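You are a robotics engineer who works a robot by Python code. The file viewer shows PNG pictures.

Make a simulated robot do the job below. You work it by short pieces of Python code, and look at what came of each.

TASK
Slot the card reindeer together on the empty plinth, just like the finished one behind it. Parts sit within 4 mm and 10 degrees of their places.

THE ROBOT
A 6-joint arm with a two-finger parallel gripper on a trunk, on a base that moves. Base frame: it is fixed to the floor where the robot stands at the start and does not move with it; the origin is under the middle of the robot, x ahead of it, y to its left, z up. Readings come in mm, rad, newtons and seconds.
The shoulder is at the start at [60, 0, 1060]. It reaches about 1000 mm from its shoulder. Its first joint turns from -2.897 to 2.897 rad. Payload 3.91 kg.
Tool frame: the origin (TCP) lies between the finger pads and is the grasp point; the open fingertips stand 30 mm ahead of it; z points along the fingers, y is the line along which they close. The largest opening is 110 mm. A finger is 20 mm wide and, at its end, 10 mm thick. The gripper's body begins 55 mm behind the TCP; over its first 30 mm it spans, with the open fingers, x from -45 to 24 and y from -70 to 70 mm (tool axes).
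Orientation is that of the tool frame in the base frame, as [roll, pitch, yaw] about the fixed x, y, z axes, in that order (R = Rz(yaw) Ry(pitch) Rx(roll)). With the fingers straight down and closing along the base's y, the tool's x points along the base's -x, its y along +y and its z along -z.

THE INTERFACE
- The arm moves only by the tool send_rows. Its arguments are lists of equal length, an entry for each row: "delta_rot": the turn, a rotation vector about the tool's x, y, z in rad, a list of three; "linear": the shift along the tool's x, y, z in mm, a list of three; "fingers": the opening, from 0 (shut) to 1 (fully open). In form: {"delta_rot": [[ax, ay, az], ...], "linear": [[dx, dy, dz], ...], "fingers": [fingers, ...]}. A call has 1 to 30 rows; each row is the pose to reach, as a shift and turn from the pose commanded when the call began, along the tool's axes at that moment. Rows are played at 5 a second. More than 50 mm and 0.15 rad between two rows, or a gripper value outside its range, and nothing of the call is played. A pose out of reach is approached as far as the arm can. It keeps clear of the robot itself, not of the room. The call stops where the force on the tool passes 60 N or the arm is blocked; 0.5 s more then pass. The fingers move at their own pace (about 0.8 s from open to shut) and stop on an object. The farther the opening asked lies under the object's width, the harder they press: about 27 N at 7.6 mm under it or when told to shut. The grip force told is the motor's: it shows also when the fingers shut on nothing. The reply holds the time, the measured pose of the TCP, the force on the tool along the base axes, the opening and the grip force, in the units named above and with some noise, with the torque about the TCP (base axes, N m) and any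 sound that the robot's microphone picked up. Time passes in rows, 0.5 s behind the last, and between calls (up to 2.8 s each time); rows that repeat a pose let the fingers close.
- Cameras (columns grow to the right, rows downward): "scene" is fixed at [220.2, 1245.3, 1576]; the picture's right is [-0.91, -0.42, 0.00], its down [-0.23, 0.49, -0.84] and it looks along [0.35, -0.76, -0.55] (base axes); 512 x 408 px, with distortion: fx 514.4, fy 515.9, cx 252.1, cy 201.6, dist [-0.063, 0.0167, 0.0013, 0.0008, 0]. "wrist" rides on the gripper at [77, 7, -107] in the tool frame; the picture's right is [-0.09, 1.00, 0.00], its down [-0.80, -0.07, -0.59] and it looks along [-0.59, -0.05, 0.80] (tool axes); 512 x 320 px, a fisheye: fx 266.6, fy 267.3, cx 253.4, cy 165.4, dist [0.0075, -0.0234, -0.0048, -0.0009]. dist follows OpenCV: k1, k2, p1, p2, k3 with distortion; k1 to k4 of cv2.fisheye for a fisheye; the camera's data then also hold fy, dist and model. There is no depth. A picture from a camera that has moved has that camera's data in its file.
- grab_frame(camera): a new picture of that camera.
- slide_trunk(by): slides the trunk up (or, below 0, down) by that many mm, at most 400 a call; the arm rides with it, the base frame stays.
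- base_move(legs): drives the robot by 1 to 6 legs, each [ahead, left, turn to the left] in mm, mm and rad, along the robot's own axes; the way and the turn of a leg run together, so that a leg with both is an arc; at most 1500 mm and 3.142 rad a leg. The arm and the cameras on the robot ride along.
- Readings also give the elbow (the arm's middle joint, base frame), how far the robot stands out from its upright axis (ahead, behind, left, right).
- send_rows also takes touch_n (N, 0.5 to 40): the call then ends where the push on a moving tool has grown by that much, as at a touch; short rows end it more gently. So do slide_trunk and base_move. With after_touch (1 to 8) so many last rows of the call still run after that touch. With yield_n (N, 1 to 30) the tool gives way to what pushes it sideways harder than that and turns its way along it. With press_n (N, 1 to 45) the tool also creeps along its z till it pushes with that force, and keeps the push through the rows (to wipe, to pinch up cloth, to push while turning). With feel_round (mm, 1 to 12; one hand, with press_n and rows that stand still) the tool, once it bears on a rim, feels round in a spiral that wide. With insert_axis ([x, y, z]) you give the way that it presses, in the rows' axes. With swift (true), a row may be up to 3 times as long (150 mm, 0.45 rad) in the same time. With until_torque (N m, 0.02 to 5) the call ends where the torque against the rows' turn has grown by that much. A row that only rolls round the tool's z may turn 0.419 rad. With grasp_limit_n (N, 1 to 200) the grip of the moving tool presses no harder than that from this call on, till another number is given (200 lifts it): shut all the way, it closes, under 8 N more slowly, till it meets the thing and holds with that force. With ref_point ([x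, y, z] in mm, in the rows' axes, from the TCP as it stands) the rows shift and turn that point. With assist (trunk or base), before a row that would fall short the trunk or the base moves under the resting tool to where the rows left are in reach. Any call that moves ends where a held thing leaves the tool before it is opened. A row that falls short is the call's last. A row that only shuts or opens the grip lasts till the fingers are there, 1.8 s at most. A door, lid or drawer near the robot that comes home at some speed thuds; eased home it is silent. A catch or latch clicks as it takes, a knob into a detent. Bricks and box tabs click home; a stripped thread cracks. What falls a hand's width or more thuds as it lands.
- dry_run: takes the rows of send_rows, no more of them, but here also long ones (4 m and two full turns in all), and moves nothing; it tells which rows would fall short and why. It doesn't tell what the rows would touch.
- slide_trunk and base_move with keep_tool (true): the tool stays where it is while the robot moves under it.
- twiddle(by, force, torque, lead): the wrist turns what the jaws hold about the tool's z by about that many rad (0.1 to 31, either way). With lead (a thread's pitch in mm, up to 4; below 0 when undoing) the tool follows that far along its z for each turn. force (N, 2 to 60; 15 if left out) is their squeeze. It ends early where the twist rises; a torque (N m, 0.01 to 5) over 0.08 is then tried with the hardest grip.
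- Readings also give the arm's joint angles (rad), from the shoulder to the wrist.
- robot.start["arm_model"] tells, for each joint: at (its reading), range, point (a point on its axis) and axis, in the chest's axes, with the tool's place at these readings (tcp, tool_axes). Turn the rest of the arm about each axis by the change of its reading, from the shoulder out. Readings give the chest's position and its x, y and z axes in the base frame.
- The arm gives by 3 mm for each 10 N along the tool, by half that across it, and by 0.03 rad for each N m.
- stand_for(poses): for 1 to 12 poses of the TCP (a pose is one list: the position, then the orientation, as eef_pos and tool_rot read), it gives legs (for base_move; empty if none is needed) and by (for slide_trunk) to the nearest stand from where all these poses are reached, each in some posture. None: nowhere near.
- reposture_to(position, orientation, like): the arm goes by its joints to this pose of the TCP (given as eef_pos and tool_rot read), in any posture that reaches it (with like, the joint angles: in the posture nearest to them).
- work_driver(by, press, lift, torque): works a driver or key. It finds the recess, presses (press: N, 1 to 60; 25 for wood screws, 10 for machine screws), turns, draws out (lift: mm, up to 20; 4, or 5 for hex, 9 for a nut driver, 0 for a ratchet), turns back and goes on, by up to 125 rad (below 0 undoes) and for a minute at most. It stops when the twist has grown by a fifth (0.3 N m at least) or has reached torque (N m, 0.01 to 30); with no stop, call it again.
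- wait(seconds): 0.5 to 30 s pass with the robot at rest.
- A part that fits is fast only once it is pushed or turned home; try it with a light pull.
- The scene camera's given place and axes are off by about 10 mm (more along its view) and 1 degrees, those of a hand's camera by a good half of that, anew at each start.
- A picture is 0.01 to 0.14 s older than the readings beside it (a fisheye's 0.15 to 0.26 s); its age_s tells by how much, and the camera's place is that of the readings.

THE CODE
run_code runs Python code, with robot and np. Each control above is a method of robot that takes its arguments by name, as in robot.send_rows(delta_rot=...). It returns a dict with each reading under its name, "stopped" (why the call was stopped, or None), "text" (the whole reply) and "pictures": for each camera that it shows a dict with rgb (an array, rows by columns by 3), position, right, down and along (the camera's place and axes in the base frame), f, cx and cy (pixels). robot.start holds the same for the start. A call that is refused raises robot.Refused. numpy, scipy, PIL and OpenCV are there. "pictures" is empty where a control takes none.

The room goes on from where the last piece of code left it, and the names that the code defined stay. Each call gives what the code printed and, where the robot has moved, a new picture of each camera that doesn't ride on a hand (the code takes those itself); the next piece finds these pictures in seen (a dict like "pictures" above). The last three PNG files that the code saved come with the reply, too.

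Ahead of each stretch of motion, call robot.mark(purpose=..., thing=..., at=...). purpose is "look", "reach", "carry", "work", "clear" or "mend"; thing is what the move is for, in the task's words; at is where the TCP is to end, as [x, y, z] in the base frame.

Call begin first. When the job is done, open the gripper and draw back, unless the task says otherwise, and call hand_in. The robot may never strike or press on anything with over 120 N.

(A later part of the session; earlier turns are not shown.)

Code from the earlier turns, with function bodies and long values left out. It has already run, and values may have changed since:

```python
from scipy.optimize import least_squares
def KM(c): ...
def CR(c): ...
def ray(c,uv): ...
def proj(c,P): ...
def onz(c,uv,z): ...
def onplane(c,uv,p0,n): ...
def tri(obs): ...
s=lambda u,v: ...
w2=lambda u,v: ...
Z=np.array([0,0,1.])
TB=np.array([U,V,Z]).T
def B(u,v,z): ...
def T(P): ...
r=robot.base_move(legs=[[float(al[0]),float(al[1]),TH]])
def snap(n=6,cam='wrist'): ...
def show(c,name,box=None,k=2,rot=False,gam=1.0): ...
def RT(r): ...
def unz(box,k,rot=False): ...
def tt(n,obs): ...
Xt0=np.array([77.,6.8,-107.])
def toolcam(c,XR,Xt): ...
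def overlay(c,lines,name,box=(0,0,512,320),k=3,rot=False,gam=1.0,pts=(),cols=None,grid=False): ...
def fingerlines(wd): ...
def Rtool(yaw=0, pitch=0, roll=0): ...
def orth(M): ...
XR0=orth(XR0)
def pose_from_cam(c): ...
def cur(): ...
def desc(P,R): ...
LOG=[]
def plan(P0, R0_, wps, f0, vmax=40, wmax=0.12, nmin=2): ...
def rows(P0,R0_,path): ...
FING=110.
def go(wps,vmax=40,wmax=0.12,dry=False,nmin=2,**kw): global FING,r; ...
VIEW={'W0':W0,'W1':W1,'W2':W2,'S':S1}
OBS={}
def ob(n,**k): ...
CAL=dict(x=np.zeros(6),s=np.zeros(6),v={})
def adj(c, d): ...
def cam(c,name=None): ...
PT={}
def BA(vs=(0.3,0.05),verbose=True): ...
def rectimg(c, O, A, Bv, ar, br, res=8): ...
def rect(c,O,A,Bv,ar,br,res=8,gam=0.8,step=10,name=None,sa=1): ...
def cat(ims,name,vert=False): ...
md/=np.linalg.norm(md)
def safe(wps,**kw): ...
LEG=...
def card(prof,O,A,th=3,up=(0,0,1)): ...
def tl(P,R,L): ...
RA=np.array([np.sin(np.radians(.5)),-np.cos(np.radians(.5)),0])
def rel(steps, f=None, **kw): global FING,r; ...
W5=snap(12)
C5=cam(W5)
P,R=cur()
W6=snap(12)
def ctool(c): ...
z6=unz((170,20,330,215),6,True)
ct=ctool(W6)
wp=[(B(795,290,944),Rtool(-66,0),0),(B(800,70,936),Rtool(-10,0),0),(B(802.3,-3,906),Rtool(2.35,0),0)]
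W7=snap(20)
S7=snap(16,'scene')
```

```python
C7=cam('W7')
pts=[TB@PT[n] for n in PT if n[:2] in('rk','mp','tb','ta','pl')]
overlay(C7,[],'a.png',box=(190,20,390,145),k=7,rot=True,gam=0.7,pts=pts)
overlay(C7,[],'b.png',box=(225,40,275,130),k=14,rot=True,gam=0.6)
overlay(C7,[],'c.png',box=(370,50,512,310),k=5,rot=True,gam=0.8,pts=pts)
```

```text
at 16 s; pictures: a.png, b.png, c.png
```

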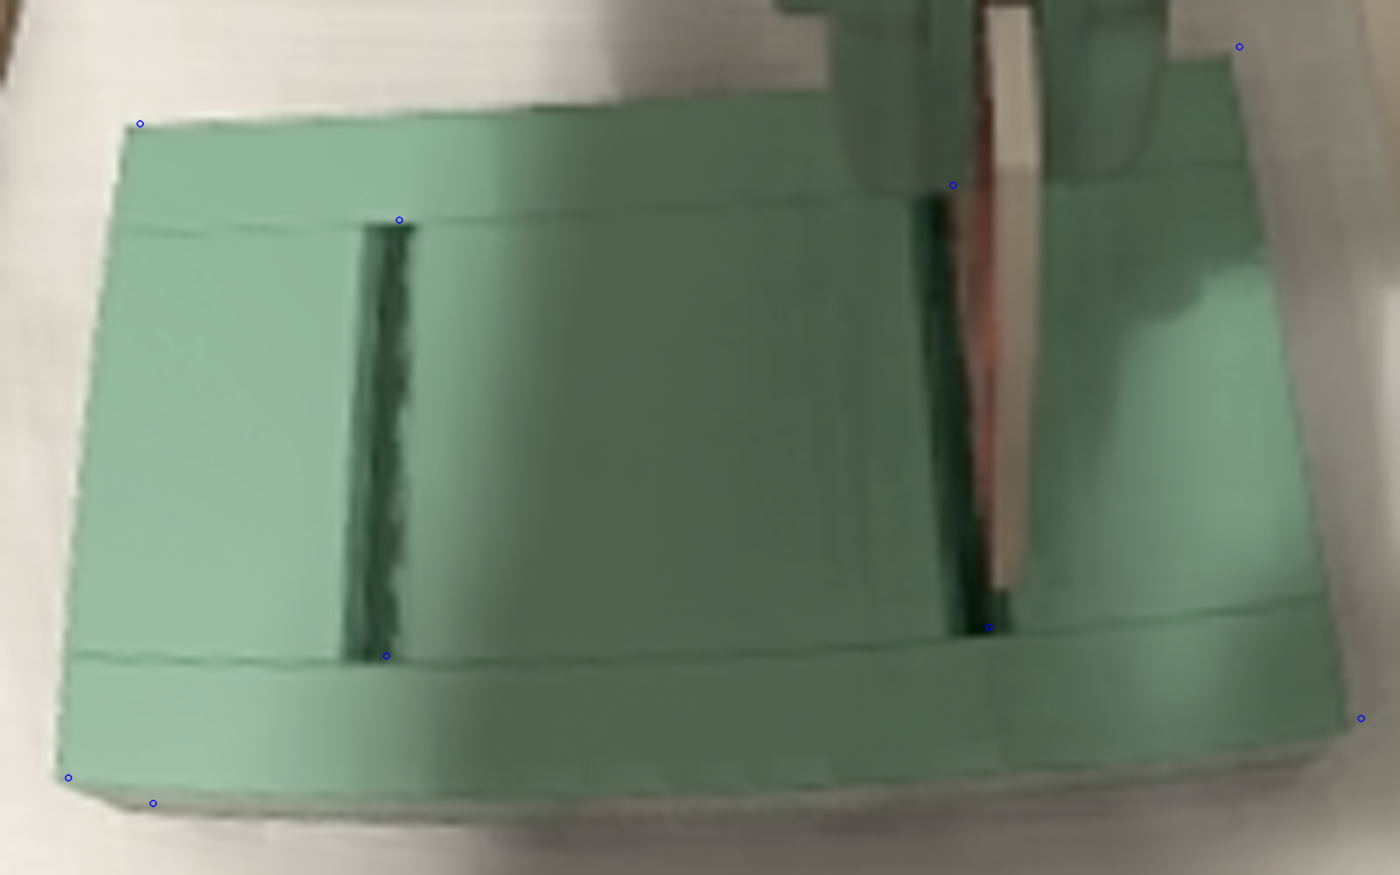

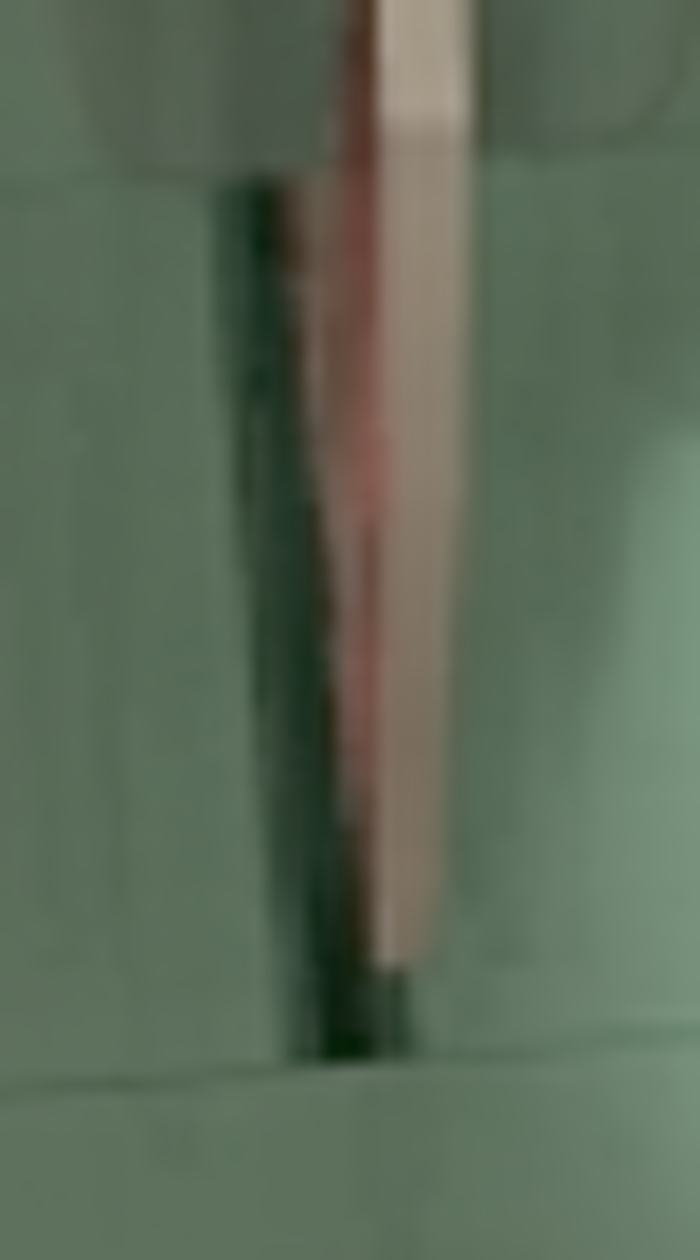

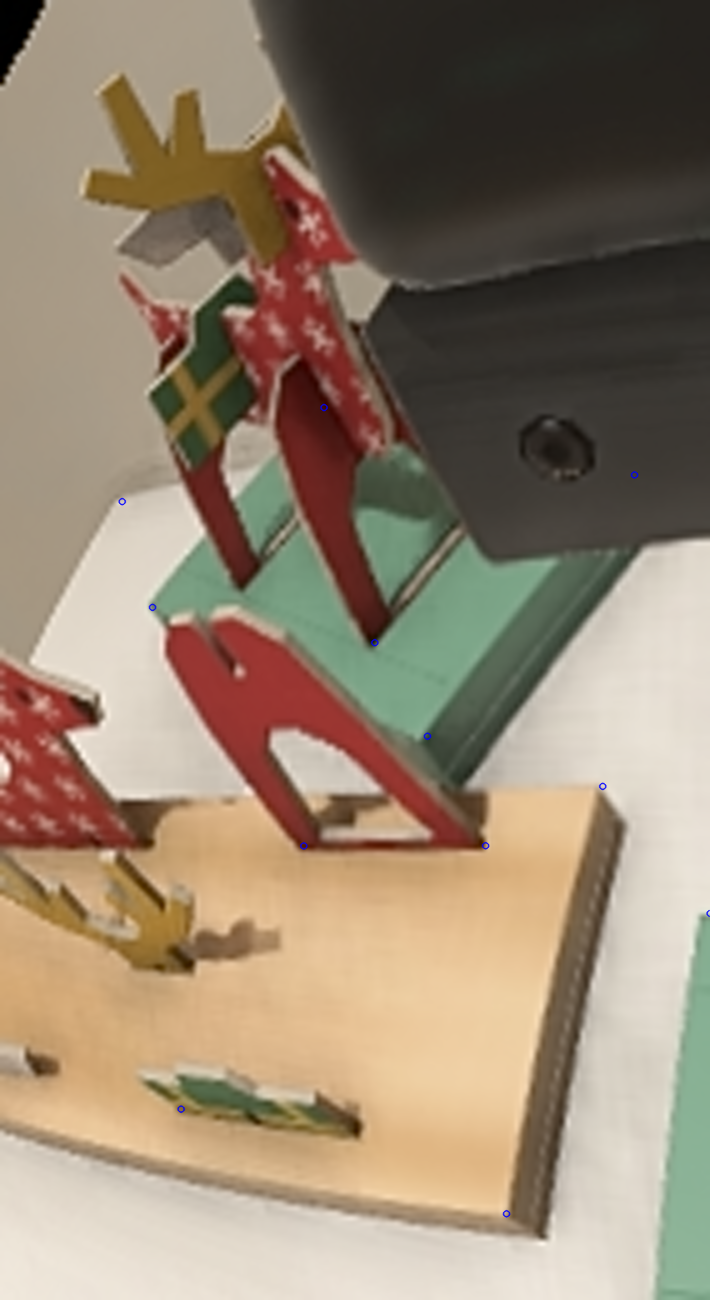

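```python
a7=unz((190,20,390,145),7,True); b7=unz((225,40,275,130),14,True); c7=unz((370,50,512,310),5,True)
ob('pl_bl',W7=a7(126,128)); ob('pl_br',W7=a7(1230,55)); ob('pl_fr',W7=a7(1351,730)); ob('pl_fl',W7=a7(55,779))
ob('pl_sLb',W7=a7(389,226)); ob('pl_sLf',W7=a7(371,662)); ob('pl_sRf',W7=b7(353,1062))
ob('rk_br',W7=c7(600,788)); ob('rk_fr',W7=c7(506,1215)); ob('rk_l1l',W7=c7(300,848)); ob('rk_l1r',W7=c7(485,848))
ob('mp_fl',W7=c7(150,607)); ob('mp_fr',W7=c7(427,739)); ob('mp_legf',W7=c7(372,645))
ob('m_tail',W7=c7(123,277)); ob('m_antN',W7=c7(110,82)); ob('m_antO',W7=c7(88,185))
OBS['tb_plfl'].pop('S')
BA(vs=(0.6,0.1))
```

```text
x [ 3.12 -1.14  0.66 -0.73 -0.26 -0.12] sd [0.52 0.54 1.02 0.25 0.18 0.2 ] 
s [-4.69  7.56 -9.   -1.22 -1.24 -0.34]
fingers [-0.34 -0.61  0.75  0.31 -0.89 -0.18 -0.85  2.13 -1.34 -0.44  0.9  -0.55]
W0 [-0.21  1.01 -0.77 -0.13 -0.08 -0.03] rms 0.25
W1 [ 0.13  0.15  0.59 -0.01  0.03  0.05] rms 0.19
W2 [ 0.38 -0.18 -1.83  0.03 -0.01  0.  ] rms 0.16
S None rms 0.40
W3 [ 0.19  0.21  0.34 -0.01  0.   -0.02] rms 0.13
W7 [-0.13  0.27 -0.03 -0.03 -0.01 -0.03] rms 0.12
rk_fl [778.13 422.36 792.99] W0(0.4,-0.3) W1(0.4,0.5) W2(-0.1,-0.1) S(-0.5,-0.3) W3(-0.1,0.2)
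rk_fr [780.82 143.9  793.01] W1(-0.2,0.1) W2(0.0,0.0) S(0.0,0.1) W7(0.1,-0.1)
rk_br [876.21 143.78 793.03] W1(0.3,0.1) W2(-0.2,-0.1) W7(-0.0,0.0)
rk_l1l [861.15 226.83 793.09] W0(-0.3,-0.4) W1(0.2,0.0) W2(-0.1,-0.1) S(-0.2,0.6) W7(-0.1,0.1)
rk_l1r [861.37 170.25 792.99] W1(-0.3,-0.1) W2(0.0,0.0) S(0.1,-0.2) W7(0.2,0.1)
rk_l2r [826.24 354.85 793.02] W0(-0.5,0.1) W1(-0.2,-0.1) W2(0.5,0.0) S(-0.0,-1.5)
rk_l2l [824.49 411.14 793.12] W0(-0.1,-0.4) W2(-0.0,-0.4) S(0.4,0.5) W3(0.4,0.0)
nose [860.46 260.29 849.33] W0(-0.0,0.1) W1(-0.3,-0.1) W2(0.3,0.0)
eye [859.04 281.87 856.74] W0(0.0,-0.4) W1(-0.1,0.1) W2(0.0,0.1)
fl1 [859.49 296.95 853.21] W0(-0.2,0.1) W1(0.0,-0.2) W2(0.1,0.1)
fl2 [865.24 308.15 831.07] W1(-0.5,0.0) W2(0.3,-0.0)
fl3 [858.93 296.45 821.11] W1(-0.0,0.0) W2(0.0,-0.0)
fl4 [861.85 316.92 817.64] W1(0.3,-0.0) W2(-0.2,0.0)
fl5 [861.79 327.71 802.16] W1(-0.4,0.0) W2(0.3,-0.0)
fl6 [858.11 365.93 805.68] W1(-0.1,0.0) W2(0.1,-0.0)
rk_sadl [792.33 242.61 793.03] W0(-0.1,0.1) W1(0.2,-0.3) W2(-0.1,0.1)
pl_fl [752.12 106.07 799.62] W1(-0.1,0.2) W2(0.4,0.1) S(-0.2,-0.9) W7(-0.1,-0.3)
pl_fr [758.28 -43.89 799.6 ] W0(0.5,0.5) W1(-0.1,-0.1) W2(-0.0,-0.4) S(0.5,-0.0) W7(-0.1,0.1)
pl_br [847.78 -40.17 799.62] W1(0.1,-0.0) W2(-0.2,-0.2) S(-0.1,0.3) W7(0.0,0.1)
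pl_bl [841.14 109.21 799.63] W1(0.1,0.0) W2(0.1,-0.1) S(-0.1,-0.9) W7(-0.1,-0.0)
pl_sRf [772.76  -3.1  799.6 ] W0(0.1,-0.1) W1(-0.1,-0.0) W2(-0.1,-0.0) S(-0.3,0.3) W7(0.0,0.1)
pl_sRb [829.71  -1.37 799.61] W1(0.1,-0.1) W2(-0.0,0.1) S(-0.0,0.0)
pl_sLf [769.81  66.95 799.63] W1(0.3,-0.2) W2(-0.0,0.2) S(0.0,0.2) W7(-0.1,-0.0)
pl_sLb [826.65  69.54 799.59] W2(-0.1,0.1) S(0.2,-0.1) W7(0.1,0.0)
tb_plfl [753.16 103.97 775.63] W1(0.2,0.1) W2(-0.2,-0.0)
tb_c1 [631.36 -68.93 775.65] W0(-0.0,-0.4) W1(0.0,0.3) S(-0.2,-0.2)
tb_c2 [626.31 431.67 775.62] W0(0.1,0.1) S(0.1,0.4) W3(0.0,0.1)
tape1 [680.97 285.87 793.05] W0(-0.2,0.0) W1(0.1,0.2) S(0.5,0.2) W3(-0.1,0.1)
tape2 [675.06 246.52 793.09] W0(0.1,0.1) W1(-0.1,-0.0) S(0.1,0.1) W3(-0.0,-0.1)
mp_fl [941.46 332.87 798.19] W1(0.1,0.3) W2(-0.0,-0.2) S(-0.7,-0.8) W3(-0.1,-0.1) W7(-0.1,-0.1)
mp_br [970.46 161.02 798.17] W1(0.0,-0.1) W2(-0.0,0.1)
mp_fr [887.8  193.56 798.14] W1(0.2,-0.3) W2(-0.4,0.1) S(-0.1,0.4) W7(0.2,0.2)
mp_bl [1024.04  300.87  798.18] W2(-0.2,0.2) S(0.1,0.3) W3(-0.1,-0.2)
mp_legf [918.2  224.29 798.18] W1(0.0,-0.1) W2(0.0,-0.0) S(0.2,0.3) W7(-0.0,0.1)
m_tail [976.24 302.9  890.8 ] W0(0.2,0.1) W2(0.0,-0.0) S(0.2,-0.1) W7(-0.1,-0.0)
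m_nose [924.19 169.4  907.45] W0(-0.0,-0.0) W2(0.0,0.0)
m_antN [910.19 204.13 963.82] W0(0.2,0.3) S(0.0,-0.2) W7(-0.1,-0.2)
m_antO [899.28 209.7  949.05] W0(-0.2,0.5) S(-0.2,0.5) W7(0.1,-0.1)
tb_c3 [1025.46  433.69  775.63] W3(0.0,0.0) S(0.1,0.1)
at 16 s; pictures: none, as the robot has not moved
```

```python
from scipy.ndimage import map_coordinates, gaussian_filter1d
def edge_pts(c,P0,P1,mode='step',n=14,rng=3.0,ch=(0.33,0.34,0.33),pol=0):
    # P0,P1 base coords; gives pixel positions of the edge near the projected segment
    g=c['rgb']@np.array(ch); out=[]
    for t in np.linspace(0,1,n):
        P=P0+t*(P1-P0); q=proj(c,[P,P+(P1-P0)/np.linalg.norm(P1-P0)*.5]); tn=(q[1]-q[0])/np.linalg.norm(q[1]-q[0]); nr=np.array([-tn[1],tn[0]])
        s_=np.arange(-rng-1.5,rng+1.51,.1); pr=0
        for o in(-1.5,-.75,0,.75,1.5):
            xy=q[0]+o*tn+s_[:,None]*nr; pr=pr+map_coordinates(g,[xy[:,1],xy[:,0]],order=3,mode='nearest',prefilter=True)/5
        if mode=='step':
            d=gaussian_filter1d(pr,4,order=1); d=np.abs(d) if pol==0 else d*pol
        else: d=gaussian_filter1d(pr,5,order=2)
        d[:15]=-1e9; d[-15:]=-1e9; i=int(np.argmax(d))
        if i<=15 or i>=len(d)-16: continue
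        out.append(q[0]+s_[i]*nr)
    return np.array(out)
PLc=np.mean([PT[k] for k in('pl_fl','pl_fr','pl_br','pl_bl')],0); PLy=2.35
def plax(y=None):
    y=np.radians(PLy if y is None else y); return np.array([np.cos(y),np.sin(y),0]),np.array([-np.sin(y),np.cos(y),0])
def PL(a,b,z=0):
    e1,e2=plax(); return PLc+a*e1+b*e2+np.array([0,0,z])
def toPL(Pt):
    e1,e2=plax(); d=np.array(Pt)-PLc; return np.array([d@e1,d@e2,d[2]])
C7=cam('W7'); print(PLc)
def meas(c,a0,b0,a1,b1,z=0,**k):
    e=edge_pts(c,TB@PL(a0,b0,z),TB@PL(a1,b1,z),**k); Q=np.array([toPL(T(onz(c,x,PLc[2]+z))) for x in e])
    j=0 if a0==a1 else 1; co=np.polyfit(Q[:,1-j],Q[:,j],1); print((a0,b0,a1,b1),'mean %.2f slope %.2f deg sd %.2f n %d'%(Q[:,j].mean(),np.degrees(co[0]),np.std(Q[:,j]-np.polyval(co,Q[:,1-j])),len(Q)))
meas(C7,45,70,45,-15); meas(C7,-45,70,-45,-70,rng=2); meas(C7,-42,75,42,75); meas(C7,-42,-75,42,-75)
meas(C7,28.5,28,28.5,-15,mode='line'); meas(C7,-28.5,28,-28.5,-28,mode='line'); meas(C7,-28.5,-42,-28.5,-70,mode='line');meas(C7,-28.5,42,-28.5,70,mode='line')
meas(C7,-25,38.5,25,38.5,rng=1.2); meas(C7,-25,31.5,25,31.5,rng=1.2); meas(C7,-25,-31.5,25,-31.5,rng=1.2)
e1,e2=plax()
rect(C7,PLc,-e2,e1,(-80,80),(-50,50),9,gam=0.6,step=5,name='a.png',sa=-1)
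ct=ctool(W7); 
def heldpt(c,uv,z):
    ct=ctool(c); d=ray(ct,uv); return ct['position']+d*(z-ct['position'][2])/d[2]
def tool_of(c):
    # tool pose that goes with a corrected camera
    ct=ctool(c); R=CR(c)@CR(ct).T; return c['position']-R@ct['position'],R
P,R=tool_of(C7); print(desc(P,R),toPL(T(P)))
for uv,z in[(b7(403,966),90),(b7(424,130),33),(a7(1010,5),12)]:
    q=heldpt(W7,uv,z); print(q,toPL(T(P+R@q)))
```

```text
[799.83  32.8  799.62]
(45, 70, 45, -15) mean 45.05 slope -0.08 deg sd 0.26 n 14
(-45, 70, -45, -70) mean -45.30 slope -0.12 deg sd 0.75 n 12
(-42, 75, 42, 75) mean 75.26 slope -0.20 deg sd 0.11 n 14
(-42, -75, 42, -75) mean -74.62 slope 0.04 deg sd 0.46 n 14
(28.5, 28, 28.5, -15) mean 28.73 slope -0.36 deg sd 0.27 n 14
(-28.5, 28, -28.5, -28) mean -28.74 slope -0.04 deg sd 0.15 n 14
(-28.5, -42, -28.5, -70) mean -28.80 slope -0.59 deg sd 0.16 n 14
(-28.5, 42, -28.5, 70) mean -28.80 slope -0.16 deg sd 0.16 n 14
(-25, 38.5, 25, 38.5) mean 39.03 slope -0.08 deg sd 0.13 n 14
(-25, 31.5, 25, 31.5) mean 32.05 slope -0.19 deg sd 0.36 n 9
(-25, -31.5, 25, -31.5) mean -30.97 slope -0.06 deg sd 0.19 n 14
P [802.07  -3.98 904.55] yaw 2.41 pitch 0.26 roll 0.07 [  0.74 -36.84 104.94]
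[28.08 -0.37 90.  ] [-26.93 -37.36  14.81]
[ 7.03 -1.88 33.  ] [ -6.14 -38.77  71.91]
[ 3.95 -1.07 12.  ] [ -3.15 -37.94  92.92]
at 16 s; pictures: a.png
```

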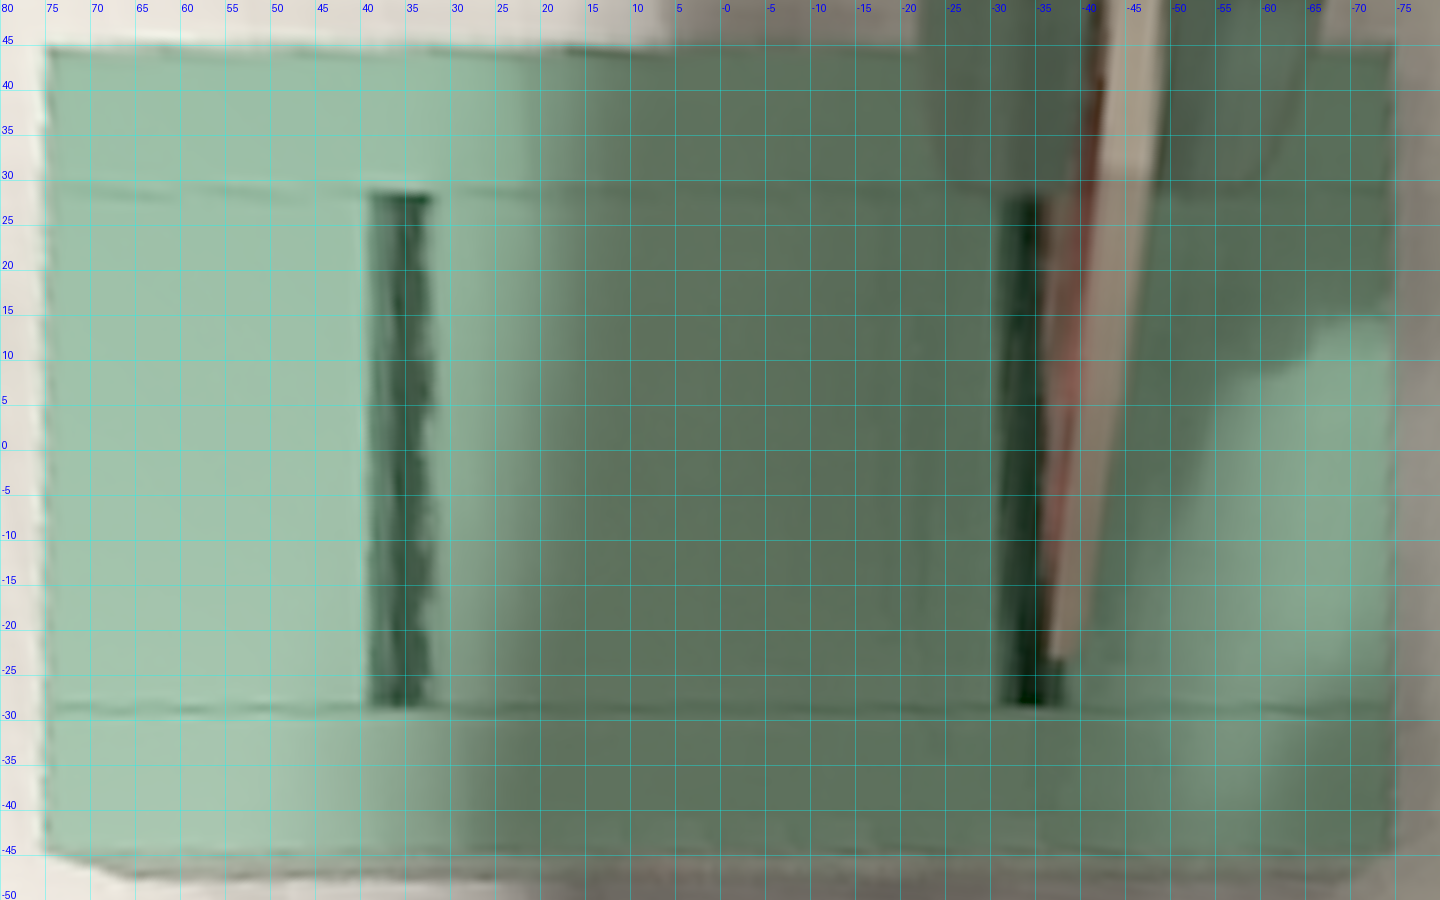

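```python
PLc=PL(0,0.45); PLy=2.3
def dPL(a,b,z): 
    e1,e2=plax(); return a*e1+b*e2+np.array([0,0,z])
def occl(c,uv,wd=3):
    # pixels hidden by the gripper or the held card
    uv=np.atleast_2d(uv); hw=wd*0.9
    return (uv[:,1]>196)|((uv[:,1]>112)&(uv[:,0]>218-hw)&(uv[:,0]<277+hw))|((uv[:,1]>138)&(uv[:,0]>196-hw)&(uv[:,0]<294+hw))|(uv[:,1]<4)|(uv[:,0]<4)|(uv[:,0]>507)
PLE=[((45,72),(45,-72),'step'),((-42,75),(42,75),'step'),((-42,-75),(42,-75),'step'),
     ((28.7,29),(28.7,-29),'line'),((-28.7,29),(-28.7,-29),'line'),((-28.7,42),(-28.7,72),'line'),((-28.7,-42),(-28.7,-72),'line'),((28.7,42),(28.7,72),'line'),((28.7,-42),(28.7,-72),'line')]
def loc(c0,edges=None,wd=3,mask=None,sig=(0.8,0.12),quiet=False):
    c1=cam(c0); d=np.zeros(6); edges=edges or PLE
    for rng in(3.,1.6):
        c=adj(c1,d); data=[]
        for A,Bb,mode in edges:
            P0=TB@PL(*A);P1=TB@PL(*Bb); e=edge_pts(c,P0,P1,mode=mode,rng=rng,n=14 if np.linalg.norm(P1-P0)>40 else 6)
            if len(e)==0: continue
            ok=~occl(c,e,wd)
            if mask: ok&=~mask(e)
            if ok.sum(): data.append((P0,P1,e[ok]))
        rays=[np.array([ray(c1,x) for x in e])@CR(c1) for _,_,e in data]
        def f(x,det=False):
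            cc=adj(c1,x); res=[]
            for (P0,P1,e),rr in zip(data,rays):
                n=np.cross(P0-cc['position'],P1-cc['position']); n/=np.linalg.norm(n); res.append((rr@CR(cc).T)@n*266)
            if det: return res
            return np.r_[np.concatenate(res)/0.3,x[:3]/sig[0]*1.5,x[3:]/sig[1]*1.5]
        d=least_squares(f,d,loss='cauchy',f_scale=2).x
    res=f(d,True)
    if not quiet: print('loc',d,'n',[len(x) for x in res],'med',np.array([np.median(x) for x in res]))
    return adj(c1,d)
C7=loc(W7); P,R=tool_of(C7); print(desc(P,R),toPL(T(P)))
q=heldpt(W7,b7(403,966),90); foot=toPL(T(P+R@q)); print(foot)
d=dPL(-28-foot[0],-35-foot[1],3-foot[2]); print(d)
rel([d*np.array([.7,.7,.5]),d,d])
W8=snap(16); C8=loc(W8); P,R=tool_of(C8); print(desc(P,R),toPL(T(P)),'foot',toPL(T(P+R@q)))
overlay(C8,[],'b.png',box=(225,40,275,130),k=14,rot=True,gam=0.6)
```

```text
loc [-0.01  0.28  0.03 -0.02 -0.    0.04] n [8, 14, 14, 10, 14, 6, 6, 6, 1] med [-0.04  0.02  0.03 -0.04  0.01 -0.01 -0.04 -0.2  -0.19]
P [802.11  -3.86 904.5 ] yaw 2.38 pitch 0.26 roll 0.05 [  0.81 -37.17 104.88]
[-26.85 -37.65  14.75]
[ -1.25   2.61 -11.75]
t 16.6 stopped None F [0.11 0.7  0.7 ] tq [ 0.05  0.02 -0.02] w 2.3 26.4
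 cam  P [800.46  -0.26 893.89] yaw 2.39 pitch 0.28 roll 0.13
 read P [800.07   0.47 893.5 ] yaw 2.27 pitch 0.23 roll -0.03
loc [ 0.    2.14 -2.53 -0.01 -0.01  0.09] n [8, 14, 13, 9, 14, 6, 6, 6, 1] med [-0.14  0.01 -0.02  0.01 -0.09 -0.16 -0.05 -0.2   0.19]
P [800.66  -0.27 897.21] yaw 2.35 pitch 0.29 roll 0.11 [ -0.5  -33.53  97.6 ] foot [-28.12 -34.09   7.46]
at 17 s; pictures: scene, b.png
```

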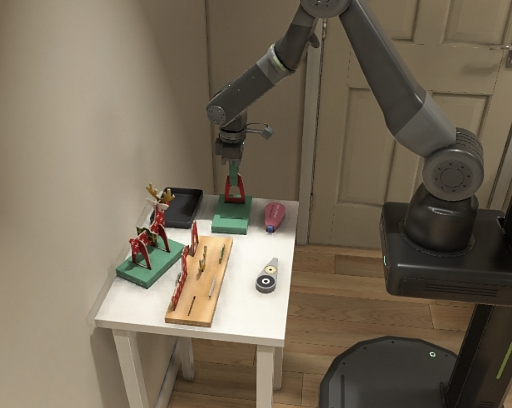

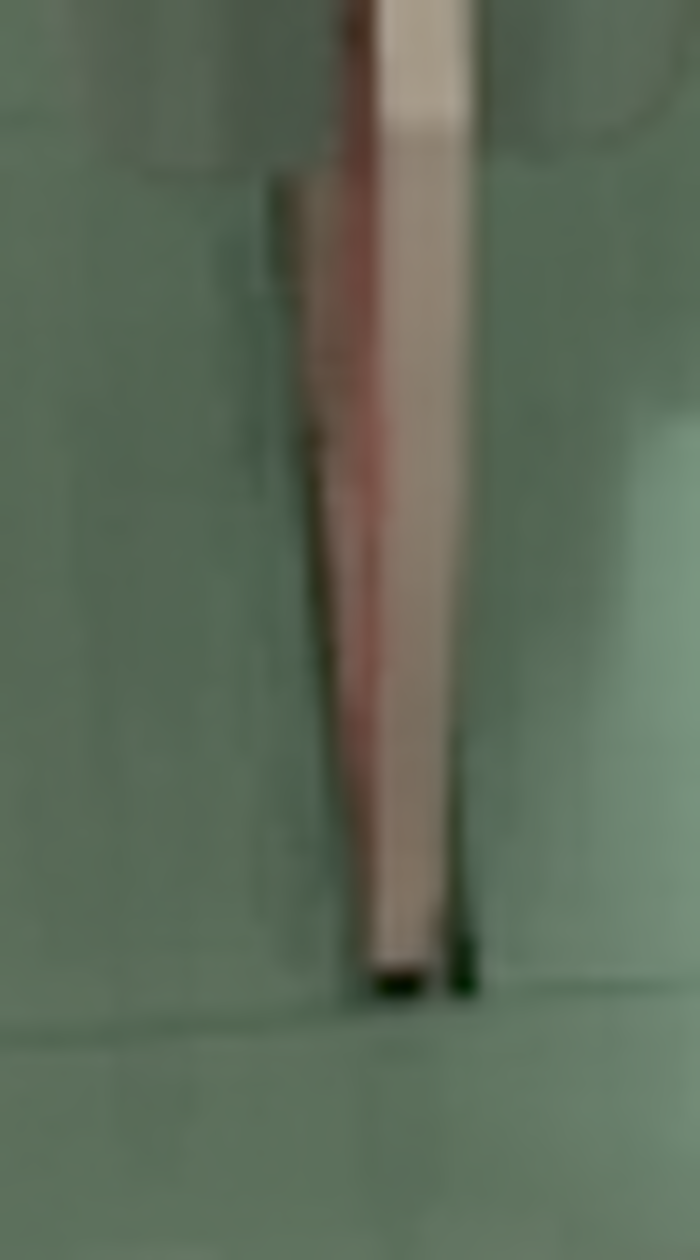

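```python
def settle():
    global r
    r=robot.wait(seconds=0.5); P1,R1=cur()
    print('t',r['time'],'F',T(r['contact_force']),'tq',T(r['ft_torque']),'w',r['width']); print(' cam ',desc(P1,R1)); print(' read',desc(np.array(r['eef_pos']),RT(r)))
settle()
W8=snap(16); C8=loc(W8); P,R=tool_of(C8); print(desc(P,R),toPL(T(P)),'foot',toPL(T(P+R@q)))
overlay(C8,[],'b.png',box=(225,40,275,130),k=14,rot=True,gam=0.6)
```

```text
t 17.1 F [-0.72 -0.61  0.3 ] tq [0.01 0.03 0.01] w 2.3
 cam  P [801.11  -0.56 893.45] yaw 2.31 pitch 0.32 roll 0.13
 read P [801.82  -0.29 893.1 ] yaw 2.27 pitch 0.23 roll -0.15
loc [ 0.65 -0.43 -1.46  0.02  0.04  0.06] n [7, 14, 13, 9, 14, 6, 6, 6, 2] med [-0.04 -0.02  0.11  0.17 -0.06 -0.03 -0.04 -0.25 -0.4 ]
P [799.91   0.21 894.34] yaw 2.30 pitch 0.32 roll 0.09 [ -1.23 -33.02  94.72] foot [-28.81 -33.54   4.57]
at 17 s; pictures: scene, b.png
```

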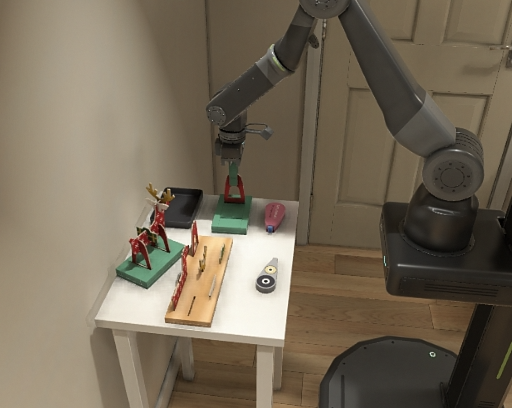

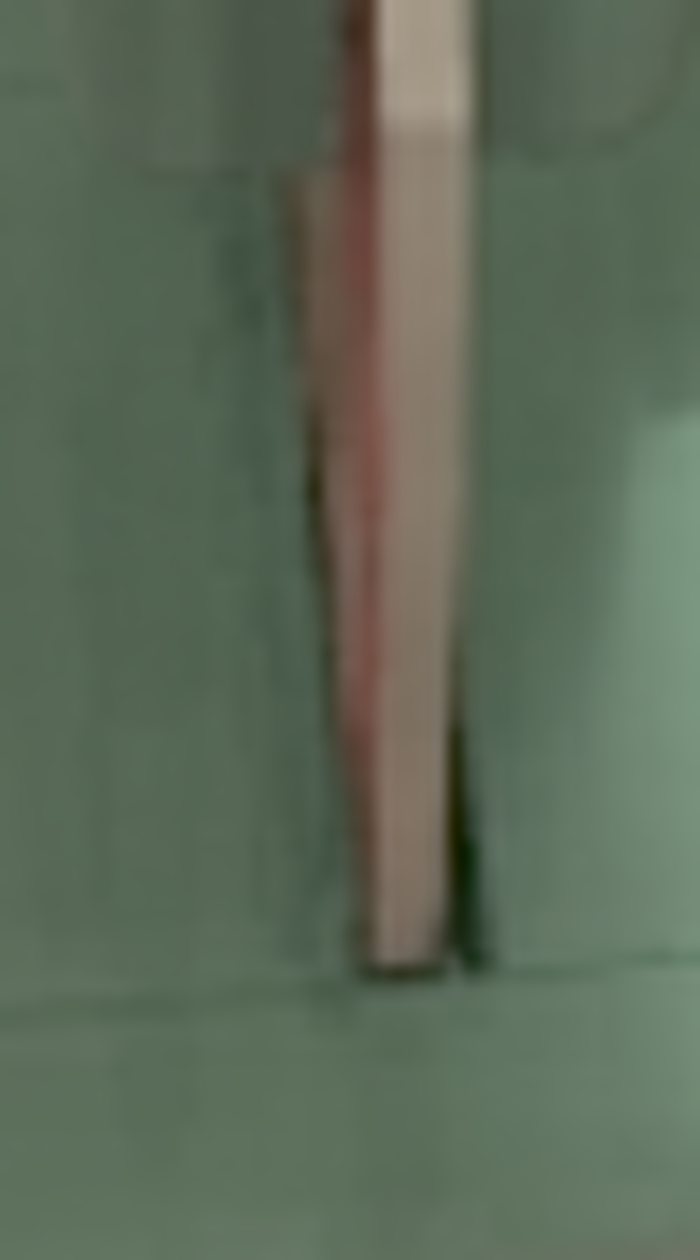

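```python
d0=dPL(0.7,-1.3,0)
steps=[d0+[0,0,-0.5],d0+[0,0,-1.5]]+[d0+[0,0,-z] for z in np.arange(3,21.1,1.5)]
rel(steps,touch_n=3)
W9=snap(16); C9=loc(W9); P,R=tool_of(C9); print(desc(P,R),toPL(T(P)),'foot',toPL(T(P+R@q)))
overlay(C9,[],'b.png',box=(225,40,275,130),k=14,rot=True,gam=0.6)
```

```text
t 20.7 stopped stopped in row 15: the force on the tool changed by as much as was asked; the commanded pose now lies on the row's line, as far along as the tool got F [-0.31  1.35 -0.1 ] tq [ 0.11 -0.07  0.  ] w 2.3 27.7
 cam  P [801.38  -1.62 876.12] yaw 2.35 pitch 0.39 roll -0.07
 read P [800.65  -2.02 876.2 ] yaw 2.15 pitch 0.11 roll -0.26
 > stopped in row 15: the force on the tool changed by as much as was asked; the commanded pose now lies on the row's line, as far along as the tool got
loc [-0.41  0.02  0.25 -0.   -0.03  0.09] n [7, 14, 11, 10, 14, 6, 6, 6, 1] med [-0.01 -0.01 -0.    0.13 -0.07 -0.08 -0.04 -0.28 -0.53]
P [801.52  -2.08 875.93] yaw 2.30 pitch 0.39 roll -0.09 [  0.29 -35.38  76.32] foot [-27.16 -35.61 -13.87]
at 21 s; pictures: scene, b.png
```

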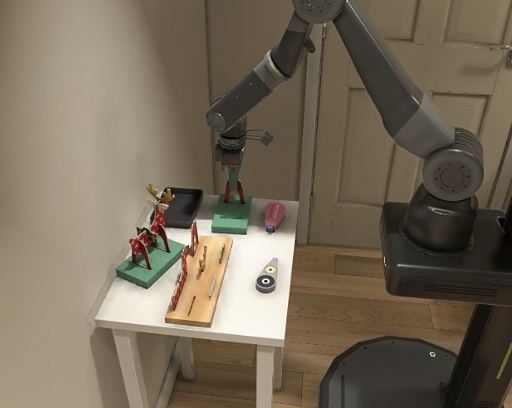

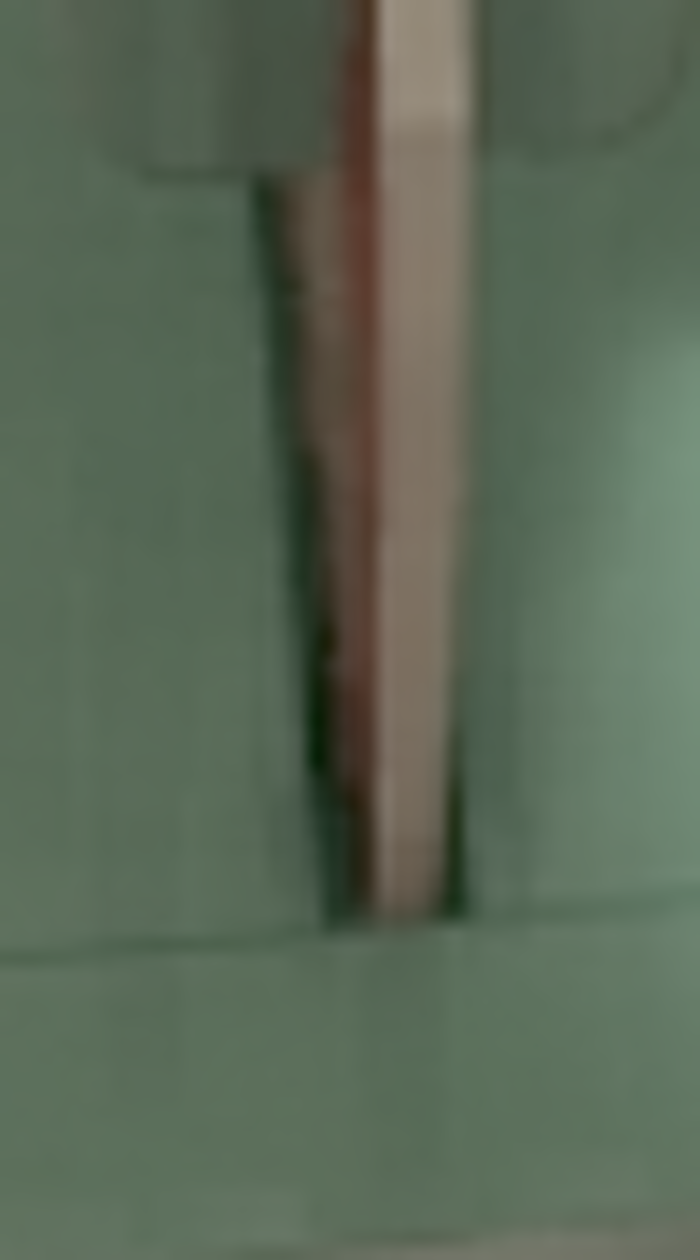

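```python
robot.mark(purpose='work',thing='first leg piece',at=B(801.4,-1.7,875).tolist())
rel([(0,0.2,-0.8),(0,0.3,-1.6),(0,0.3,-2.2),(0,0.3,-2.2),(0,0.3,-2.2)])
W9=snap(16); C9=loc(W9); P,R=tool_of(C9); print(desc(P,R),toPL(T(P)),'foot',toPL(T(P+R@q)))
```

```text
t 21.8 stopped None F [-0.28 -0.54  8.2 ] tq [-0.01  0.22  0.03] w 2.3 26.8
 cam  P [801.72  -2.56 875.1 ] yaw 2.38 pitch 0.29 roll 0.07
 read P [801.5  -0.3 874.9] yaw 2.33 pitch 0.06 roll -0.03
 > mean force: [0.64, 0.08, 6.97]
loc [ 0.69  0.2  -0.35  0.01  0.01  0.08] n [7, 14, 11, 10, 14, 6, 6, 6, 2] med [-0.07  0.   -0.02 -0.06 -0.02 -0.12 -0.   -0.12 -0.05]
P [801.68  -1.86 875.49] yaw 2.34 pitch 0.28 roll 0.04 [  0.46 -35.16  75.87] foot [-27.16 -35.61 -14.27]
at 22 s; pictures: scene
```

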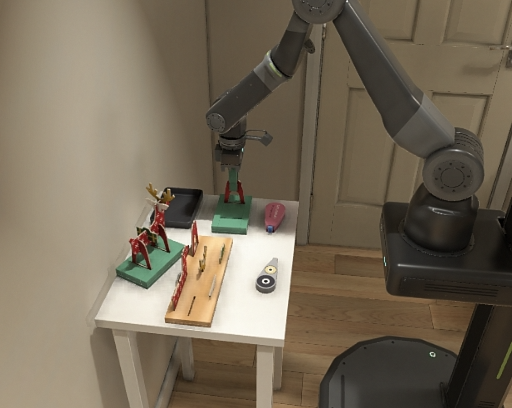

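```python
def dens(prof,st=3):
    prof=np.array(prof,float); return np.vstack([np.linspace(prof[i],prof[i+1],max(2,int(np.linalg.norm(prof[i+1]-prof[i])/st)+1)) for i in range(len(prof)-1)])
BODY=np.array([(-50,42.5),(-58,53),(-57,78),(-62,91),(-58,94),(-47,83),(15,82.5),(25,88),(31,110),(33,128.7),(63,128.7),(71,121),(87,111),(84,103),(61,101),(56,60),(54,51),(46,42.5),(-50,42.5)],float)
ha=[(12,-24),(12,-4),(28,3),(40,17),(37,21),(28,13),(29,33),(22,33),(21,12),(17,21),(11,20),(12,6),(6,1),(0,0)]
ANT=np.array([(0,-24)]+ha+[(-a,b) for a,b in ha[::-1]]+[(0,-24)],float)   # b from the middle's top
he=[(10,-21),(12,-11),(26,-9),(33,2),(20,3),(8,0),(0,0)]
EAR=np.array([(0,-21)]+he+[(-a,b) for a,b in he[::-1]]+[(0,-21)],float)
hs=[(28.5,-34),(28.5,-7),(11,-7),(8,0),(0,0)]
SAD=np.array([(0,-34)]+hs+[(-a,b) for a,b in hs[::-1]]+[(0,-34)],float)
def pts2(prof,O,A): d=dens(prof); return np.array(O,float)+d[:,:1]*np.array(A,float)+d[:,1:]*Z
def deer(O,md,parts='LlBSEA'):
    mn=np.array([-md[1],md[0],0]); o={}
    if 'L' in parts: o['L']=pts2(LEG,O+35*md-3*Z,mn)
    if 'l' in parts: o['l']=pts2(LEG,O-35*md-3*Z,mn)
    if 'B' in parts: o['B']=pts2(BODY,O,md)
    if 'S' in parts: o['S']=pts2(SAD,O-4.2*md+88.5*Z,mn)
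    if 'E' in parts: o['E']=pts2(EAR,O+40*md+128*Z,mn)
    if 'A' in parts: o['A']=pts2(ANT,O+55.2*md+131*Z,mn)
    return o
mc=(PT['mp_fl']+PT['mp_br']+PT['mp_fr']+PT['mp_bl'])/4
OBST={'model':np.vstack(list(deer(mc,md).values())),
 'leg1':pts2(LEG,(862.8,198.5,793),RA),'body':pts2(BODY,(861,343,740.3),RA),
 'ant':pts2(ANT,(827.5,263.8,808),RA),'ear':pts2(EAR,(793.5,328.5,804.5),RA),'sad':pts2(SAD,(793.5,214,816.5),RA),
 'wall':np.array([(1028,v,z) for v in range(-100,500,15) for z in range(800,1200,15)],float)}
OBST['new']=deer(PLc,-plax()[1],'L')['L']
def gboxes(f):
    return {'fing':[((-10,f/2,12),(10,f/2+10,30)),((-10,-f/2-10,12),(10,-f/2,30)),((-10,f/2,-55),(10,f/2+16,12)),((-10,-f/2-16,-55),(10,-f/2,12))],
      'palm':[((-45,-70,-85),(24,70,-55)),((-50,-70,-135),(40,70,-85)),((-55,-60,-260),(55,60,-135))],'cam':[((45,-20,-150),(105,35,-92))]}
def clear(path,held=None,skip=()):
    best={}
    for i,(P,R,f) in enumerate(path):
        for n,Q in OBST.items():
            if n in skip: continue
            L=(Q@TB.T-P)@R
            for g,bs in gboxes(max(f,3)).items():
                for lo,hi in bs:
                    dd=np.linalg.norm(np.maximum(np.maximum(np.array(lo)-L,L-np.array(hi)),0),axis=1).min()
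                    if dd<best.get((n,g),(1e9,))[0]: best[(n,g)]=(dd,i)
            if held is not None:
                dd=np.linalg.norm(L[:,None]-held[None],axis=2).min()
                if dd<best.get((n,'held'),(1e9,))[0]: best[(n,'held')]=(dd,i)
    print('clear:',', '.join('%s-%s %.1f@%d'%(k[0],k[1],*v) for k,v in sorted(best.items(),key=lambda x:x[1][0]) if v[0]<35),'of',len(path))
def chk(wps,start=None,f0=None,**k):
    P0,Rc=start or cur(); clear(plan(P0,Rc,wps,FING if f0 is None else f0,10,0.04),**k)
Rg=Rtool(-89.5,-36); dirg=T(Rg[:,2]); G1=np.array([862.8,201,849.5])-30*dirg; print(dirg,G1)
wp=[(B(801.7,-1.9,918),Rtool(2.3,0),22),(B(825,70,935),Rtool(-50,-20),24),(TB@(G1-45*dirg),Rg,24)]
chk(wp,f0=20); chk([(TB@G1,Rg,16)],start=wp[-1][:2],f0=24); chk([(TB@(G1+30*Z),Rg,0)],start=(TB@G1,Rg),f0=0)
go(wp,dry=True)
```

```text
[-0.01  0.59 -0.81] [862.95 183.37 873.77]
clear: new-fing 9.3@0, leg1-fing 24.0@48, model-fing 33.7@48 of 49
clear: leg1-fing 8.0@5, model-palm 15.7@5, ant-fing 34.1@5, model-fing 34.1@0 of 6
clear: leg1-fing 1.5@0, model-palm 19.7@0 of 4
17 every row is in reach
at 22 s; pictures: scene
```

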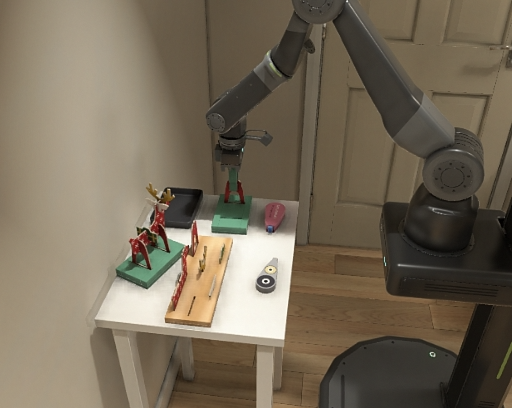

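```python
robot.mark(purpose='clear',thing='first leg piece',at=B(801.7,-1.9,918).tolist())
rel([(0,0,1.6),(0,0,1.6)],f=[0,22])
robot.mark(purpose='reach',thing='second leg piece',at=(TB@G1).tolist())
wp=[(B(801.7,-1.9,920),Rtool(2.3,0),22),(B(825,70,935),Rtool(-50,-20),22),(TB@(G1-45*dirg),Rg,22)]
go(wp); settle()
W10=snap(16); show(W10,'w.png',k=3,rot=True,gam=0.8)
S10=snap(16,'scene'); show(S10,'s.png',box=(135,150,275,265),k=8,gam=0.8)
```

```text
t 22.8 stopped None F [ 0.38  0.2  -0.3 ] tq [-0.02  0.05  0.  ] w 21.5 0.1
 cam  P [799.77  -2.1  874.  ] yaw 2.31 pitch 0.51 roll 0.07
 read P [800.56  -2.31 874.1 ] yaw 2.38 pitch 0.46 roll -0.15
rows 17 stopped None F [-0.22 -0.35 -0.7 ] tq [-0.02  0.01  0.01] w 21.5 0.0
 aim  P [863.18 156.92 910.18] yaw -89.50 pitch -36.00 roll -0.00
 cam  P [864.18 158.59 909.23] yaw -89.45 pitch -36.19 roll 0.48
 read P [865.73 158.75 911.4 ] yaw -89.59 pitch -36.21 roll 0.44
t 27.2 F [-0.26  0.5   0.8 ] tq [-0.04 -0.01  0.03] w 21.5
 cam  P [865.04 158.12 910.11] yaw -89.28 pitch -36.13 roll 0.36
 read P [865.27 157.64 912.2 ] yaw -89.47 pitch -36.15 roll 0.44
at 27 s; pictures: scene, w.png, s.png
```

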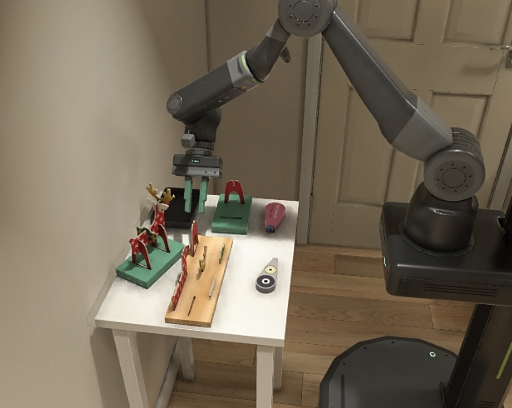

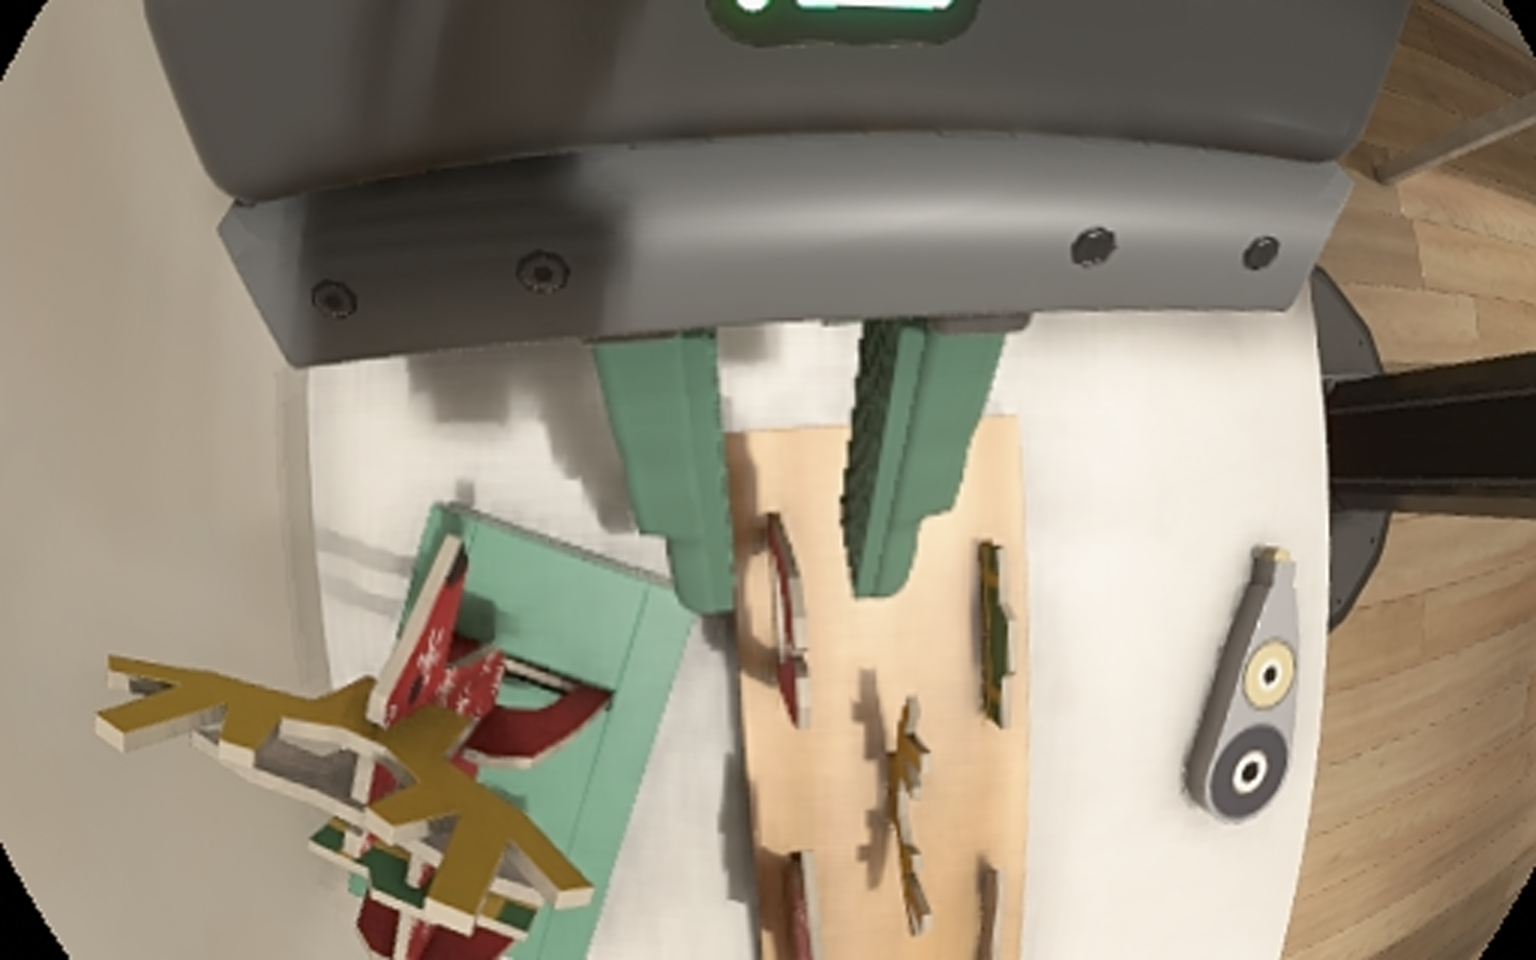

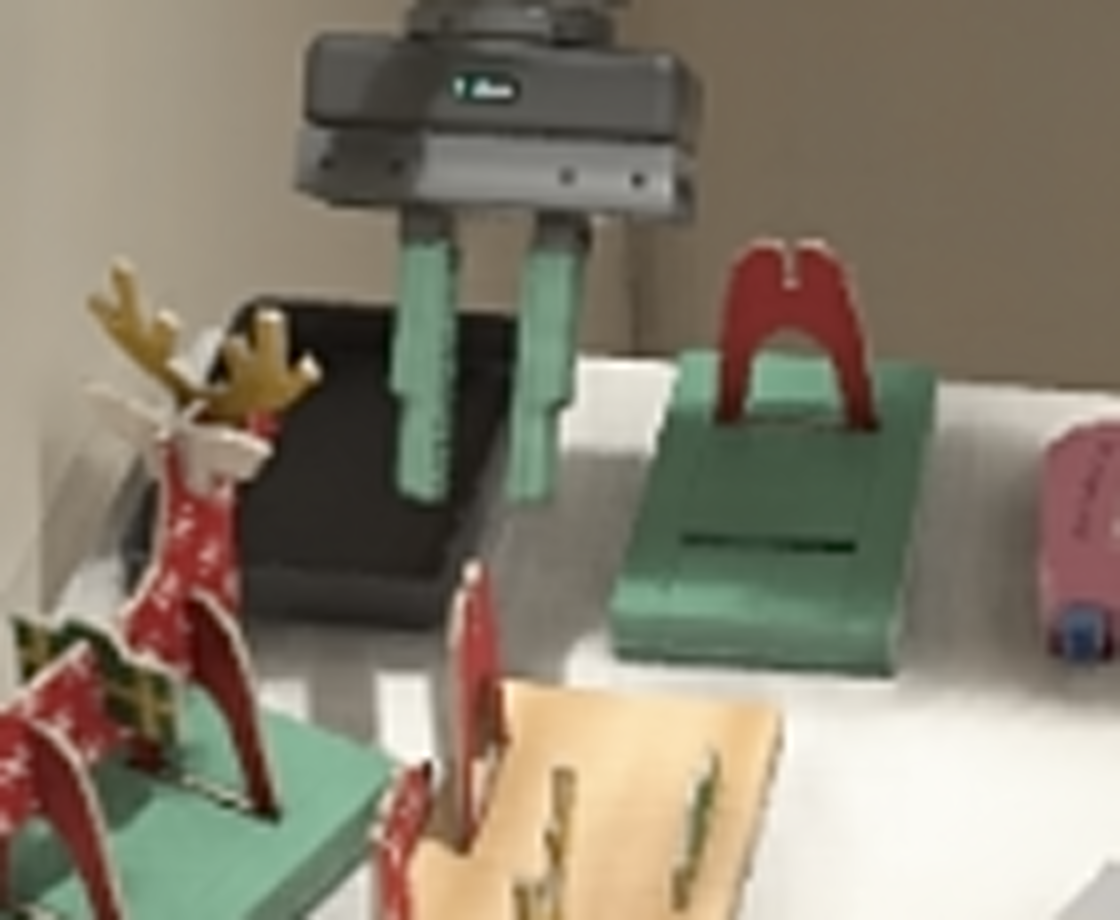

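```python
VIEW['W10']=W10; C10=cam('W10')
pts=[TB@PT[n] for n in PT if n[:2] in('rk','mp','tb','ta','pl','m_')]
overlay(C10,card(LEG[1:-2],(862.8,198.5,793),RA),'a.png',box=(160,0,290,190),k=7,rot=True,gam=0.9,pts=pts)
overlay(C10,[],'b.png',box=(270,0,490,170),k=6,rot=True,gam=0.8,pts=pts)
overlay(C10,[],'c.png',box=(60,30,130,150),k=7,rot=True,gam=0.8,pts=pts)
```

```text
at 27 s; pictures: a.png, b.png, c.png
```

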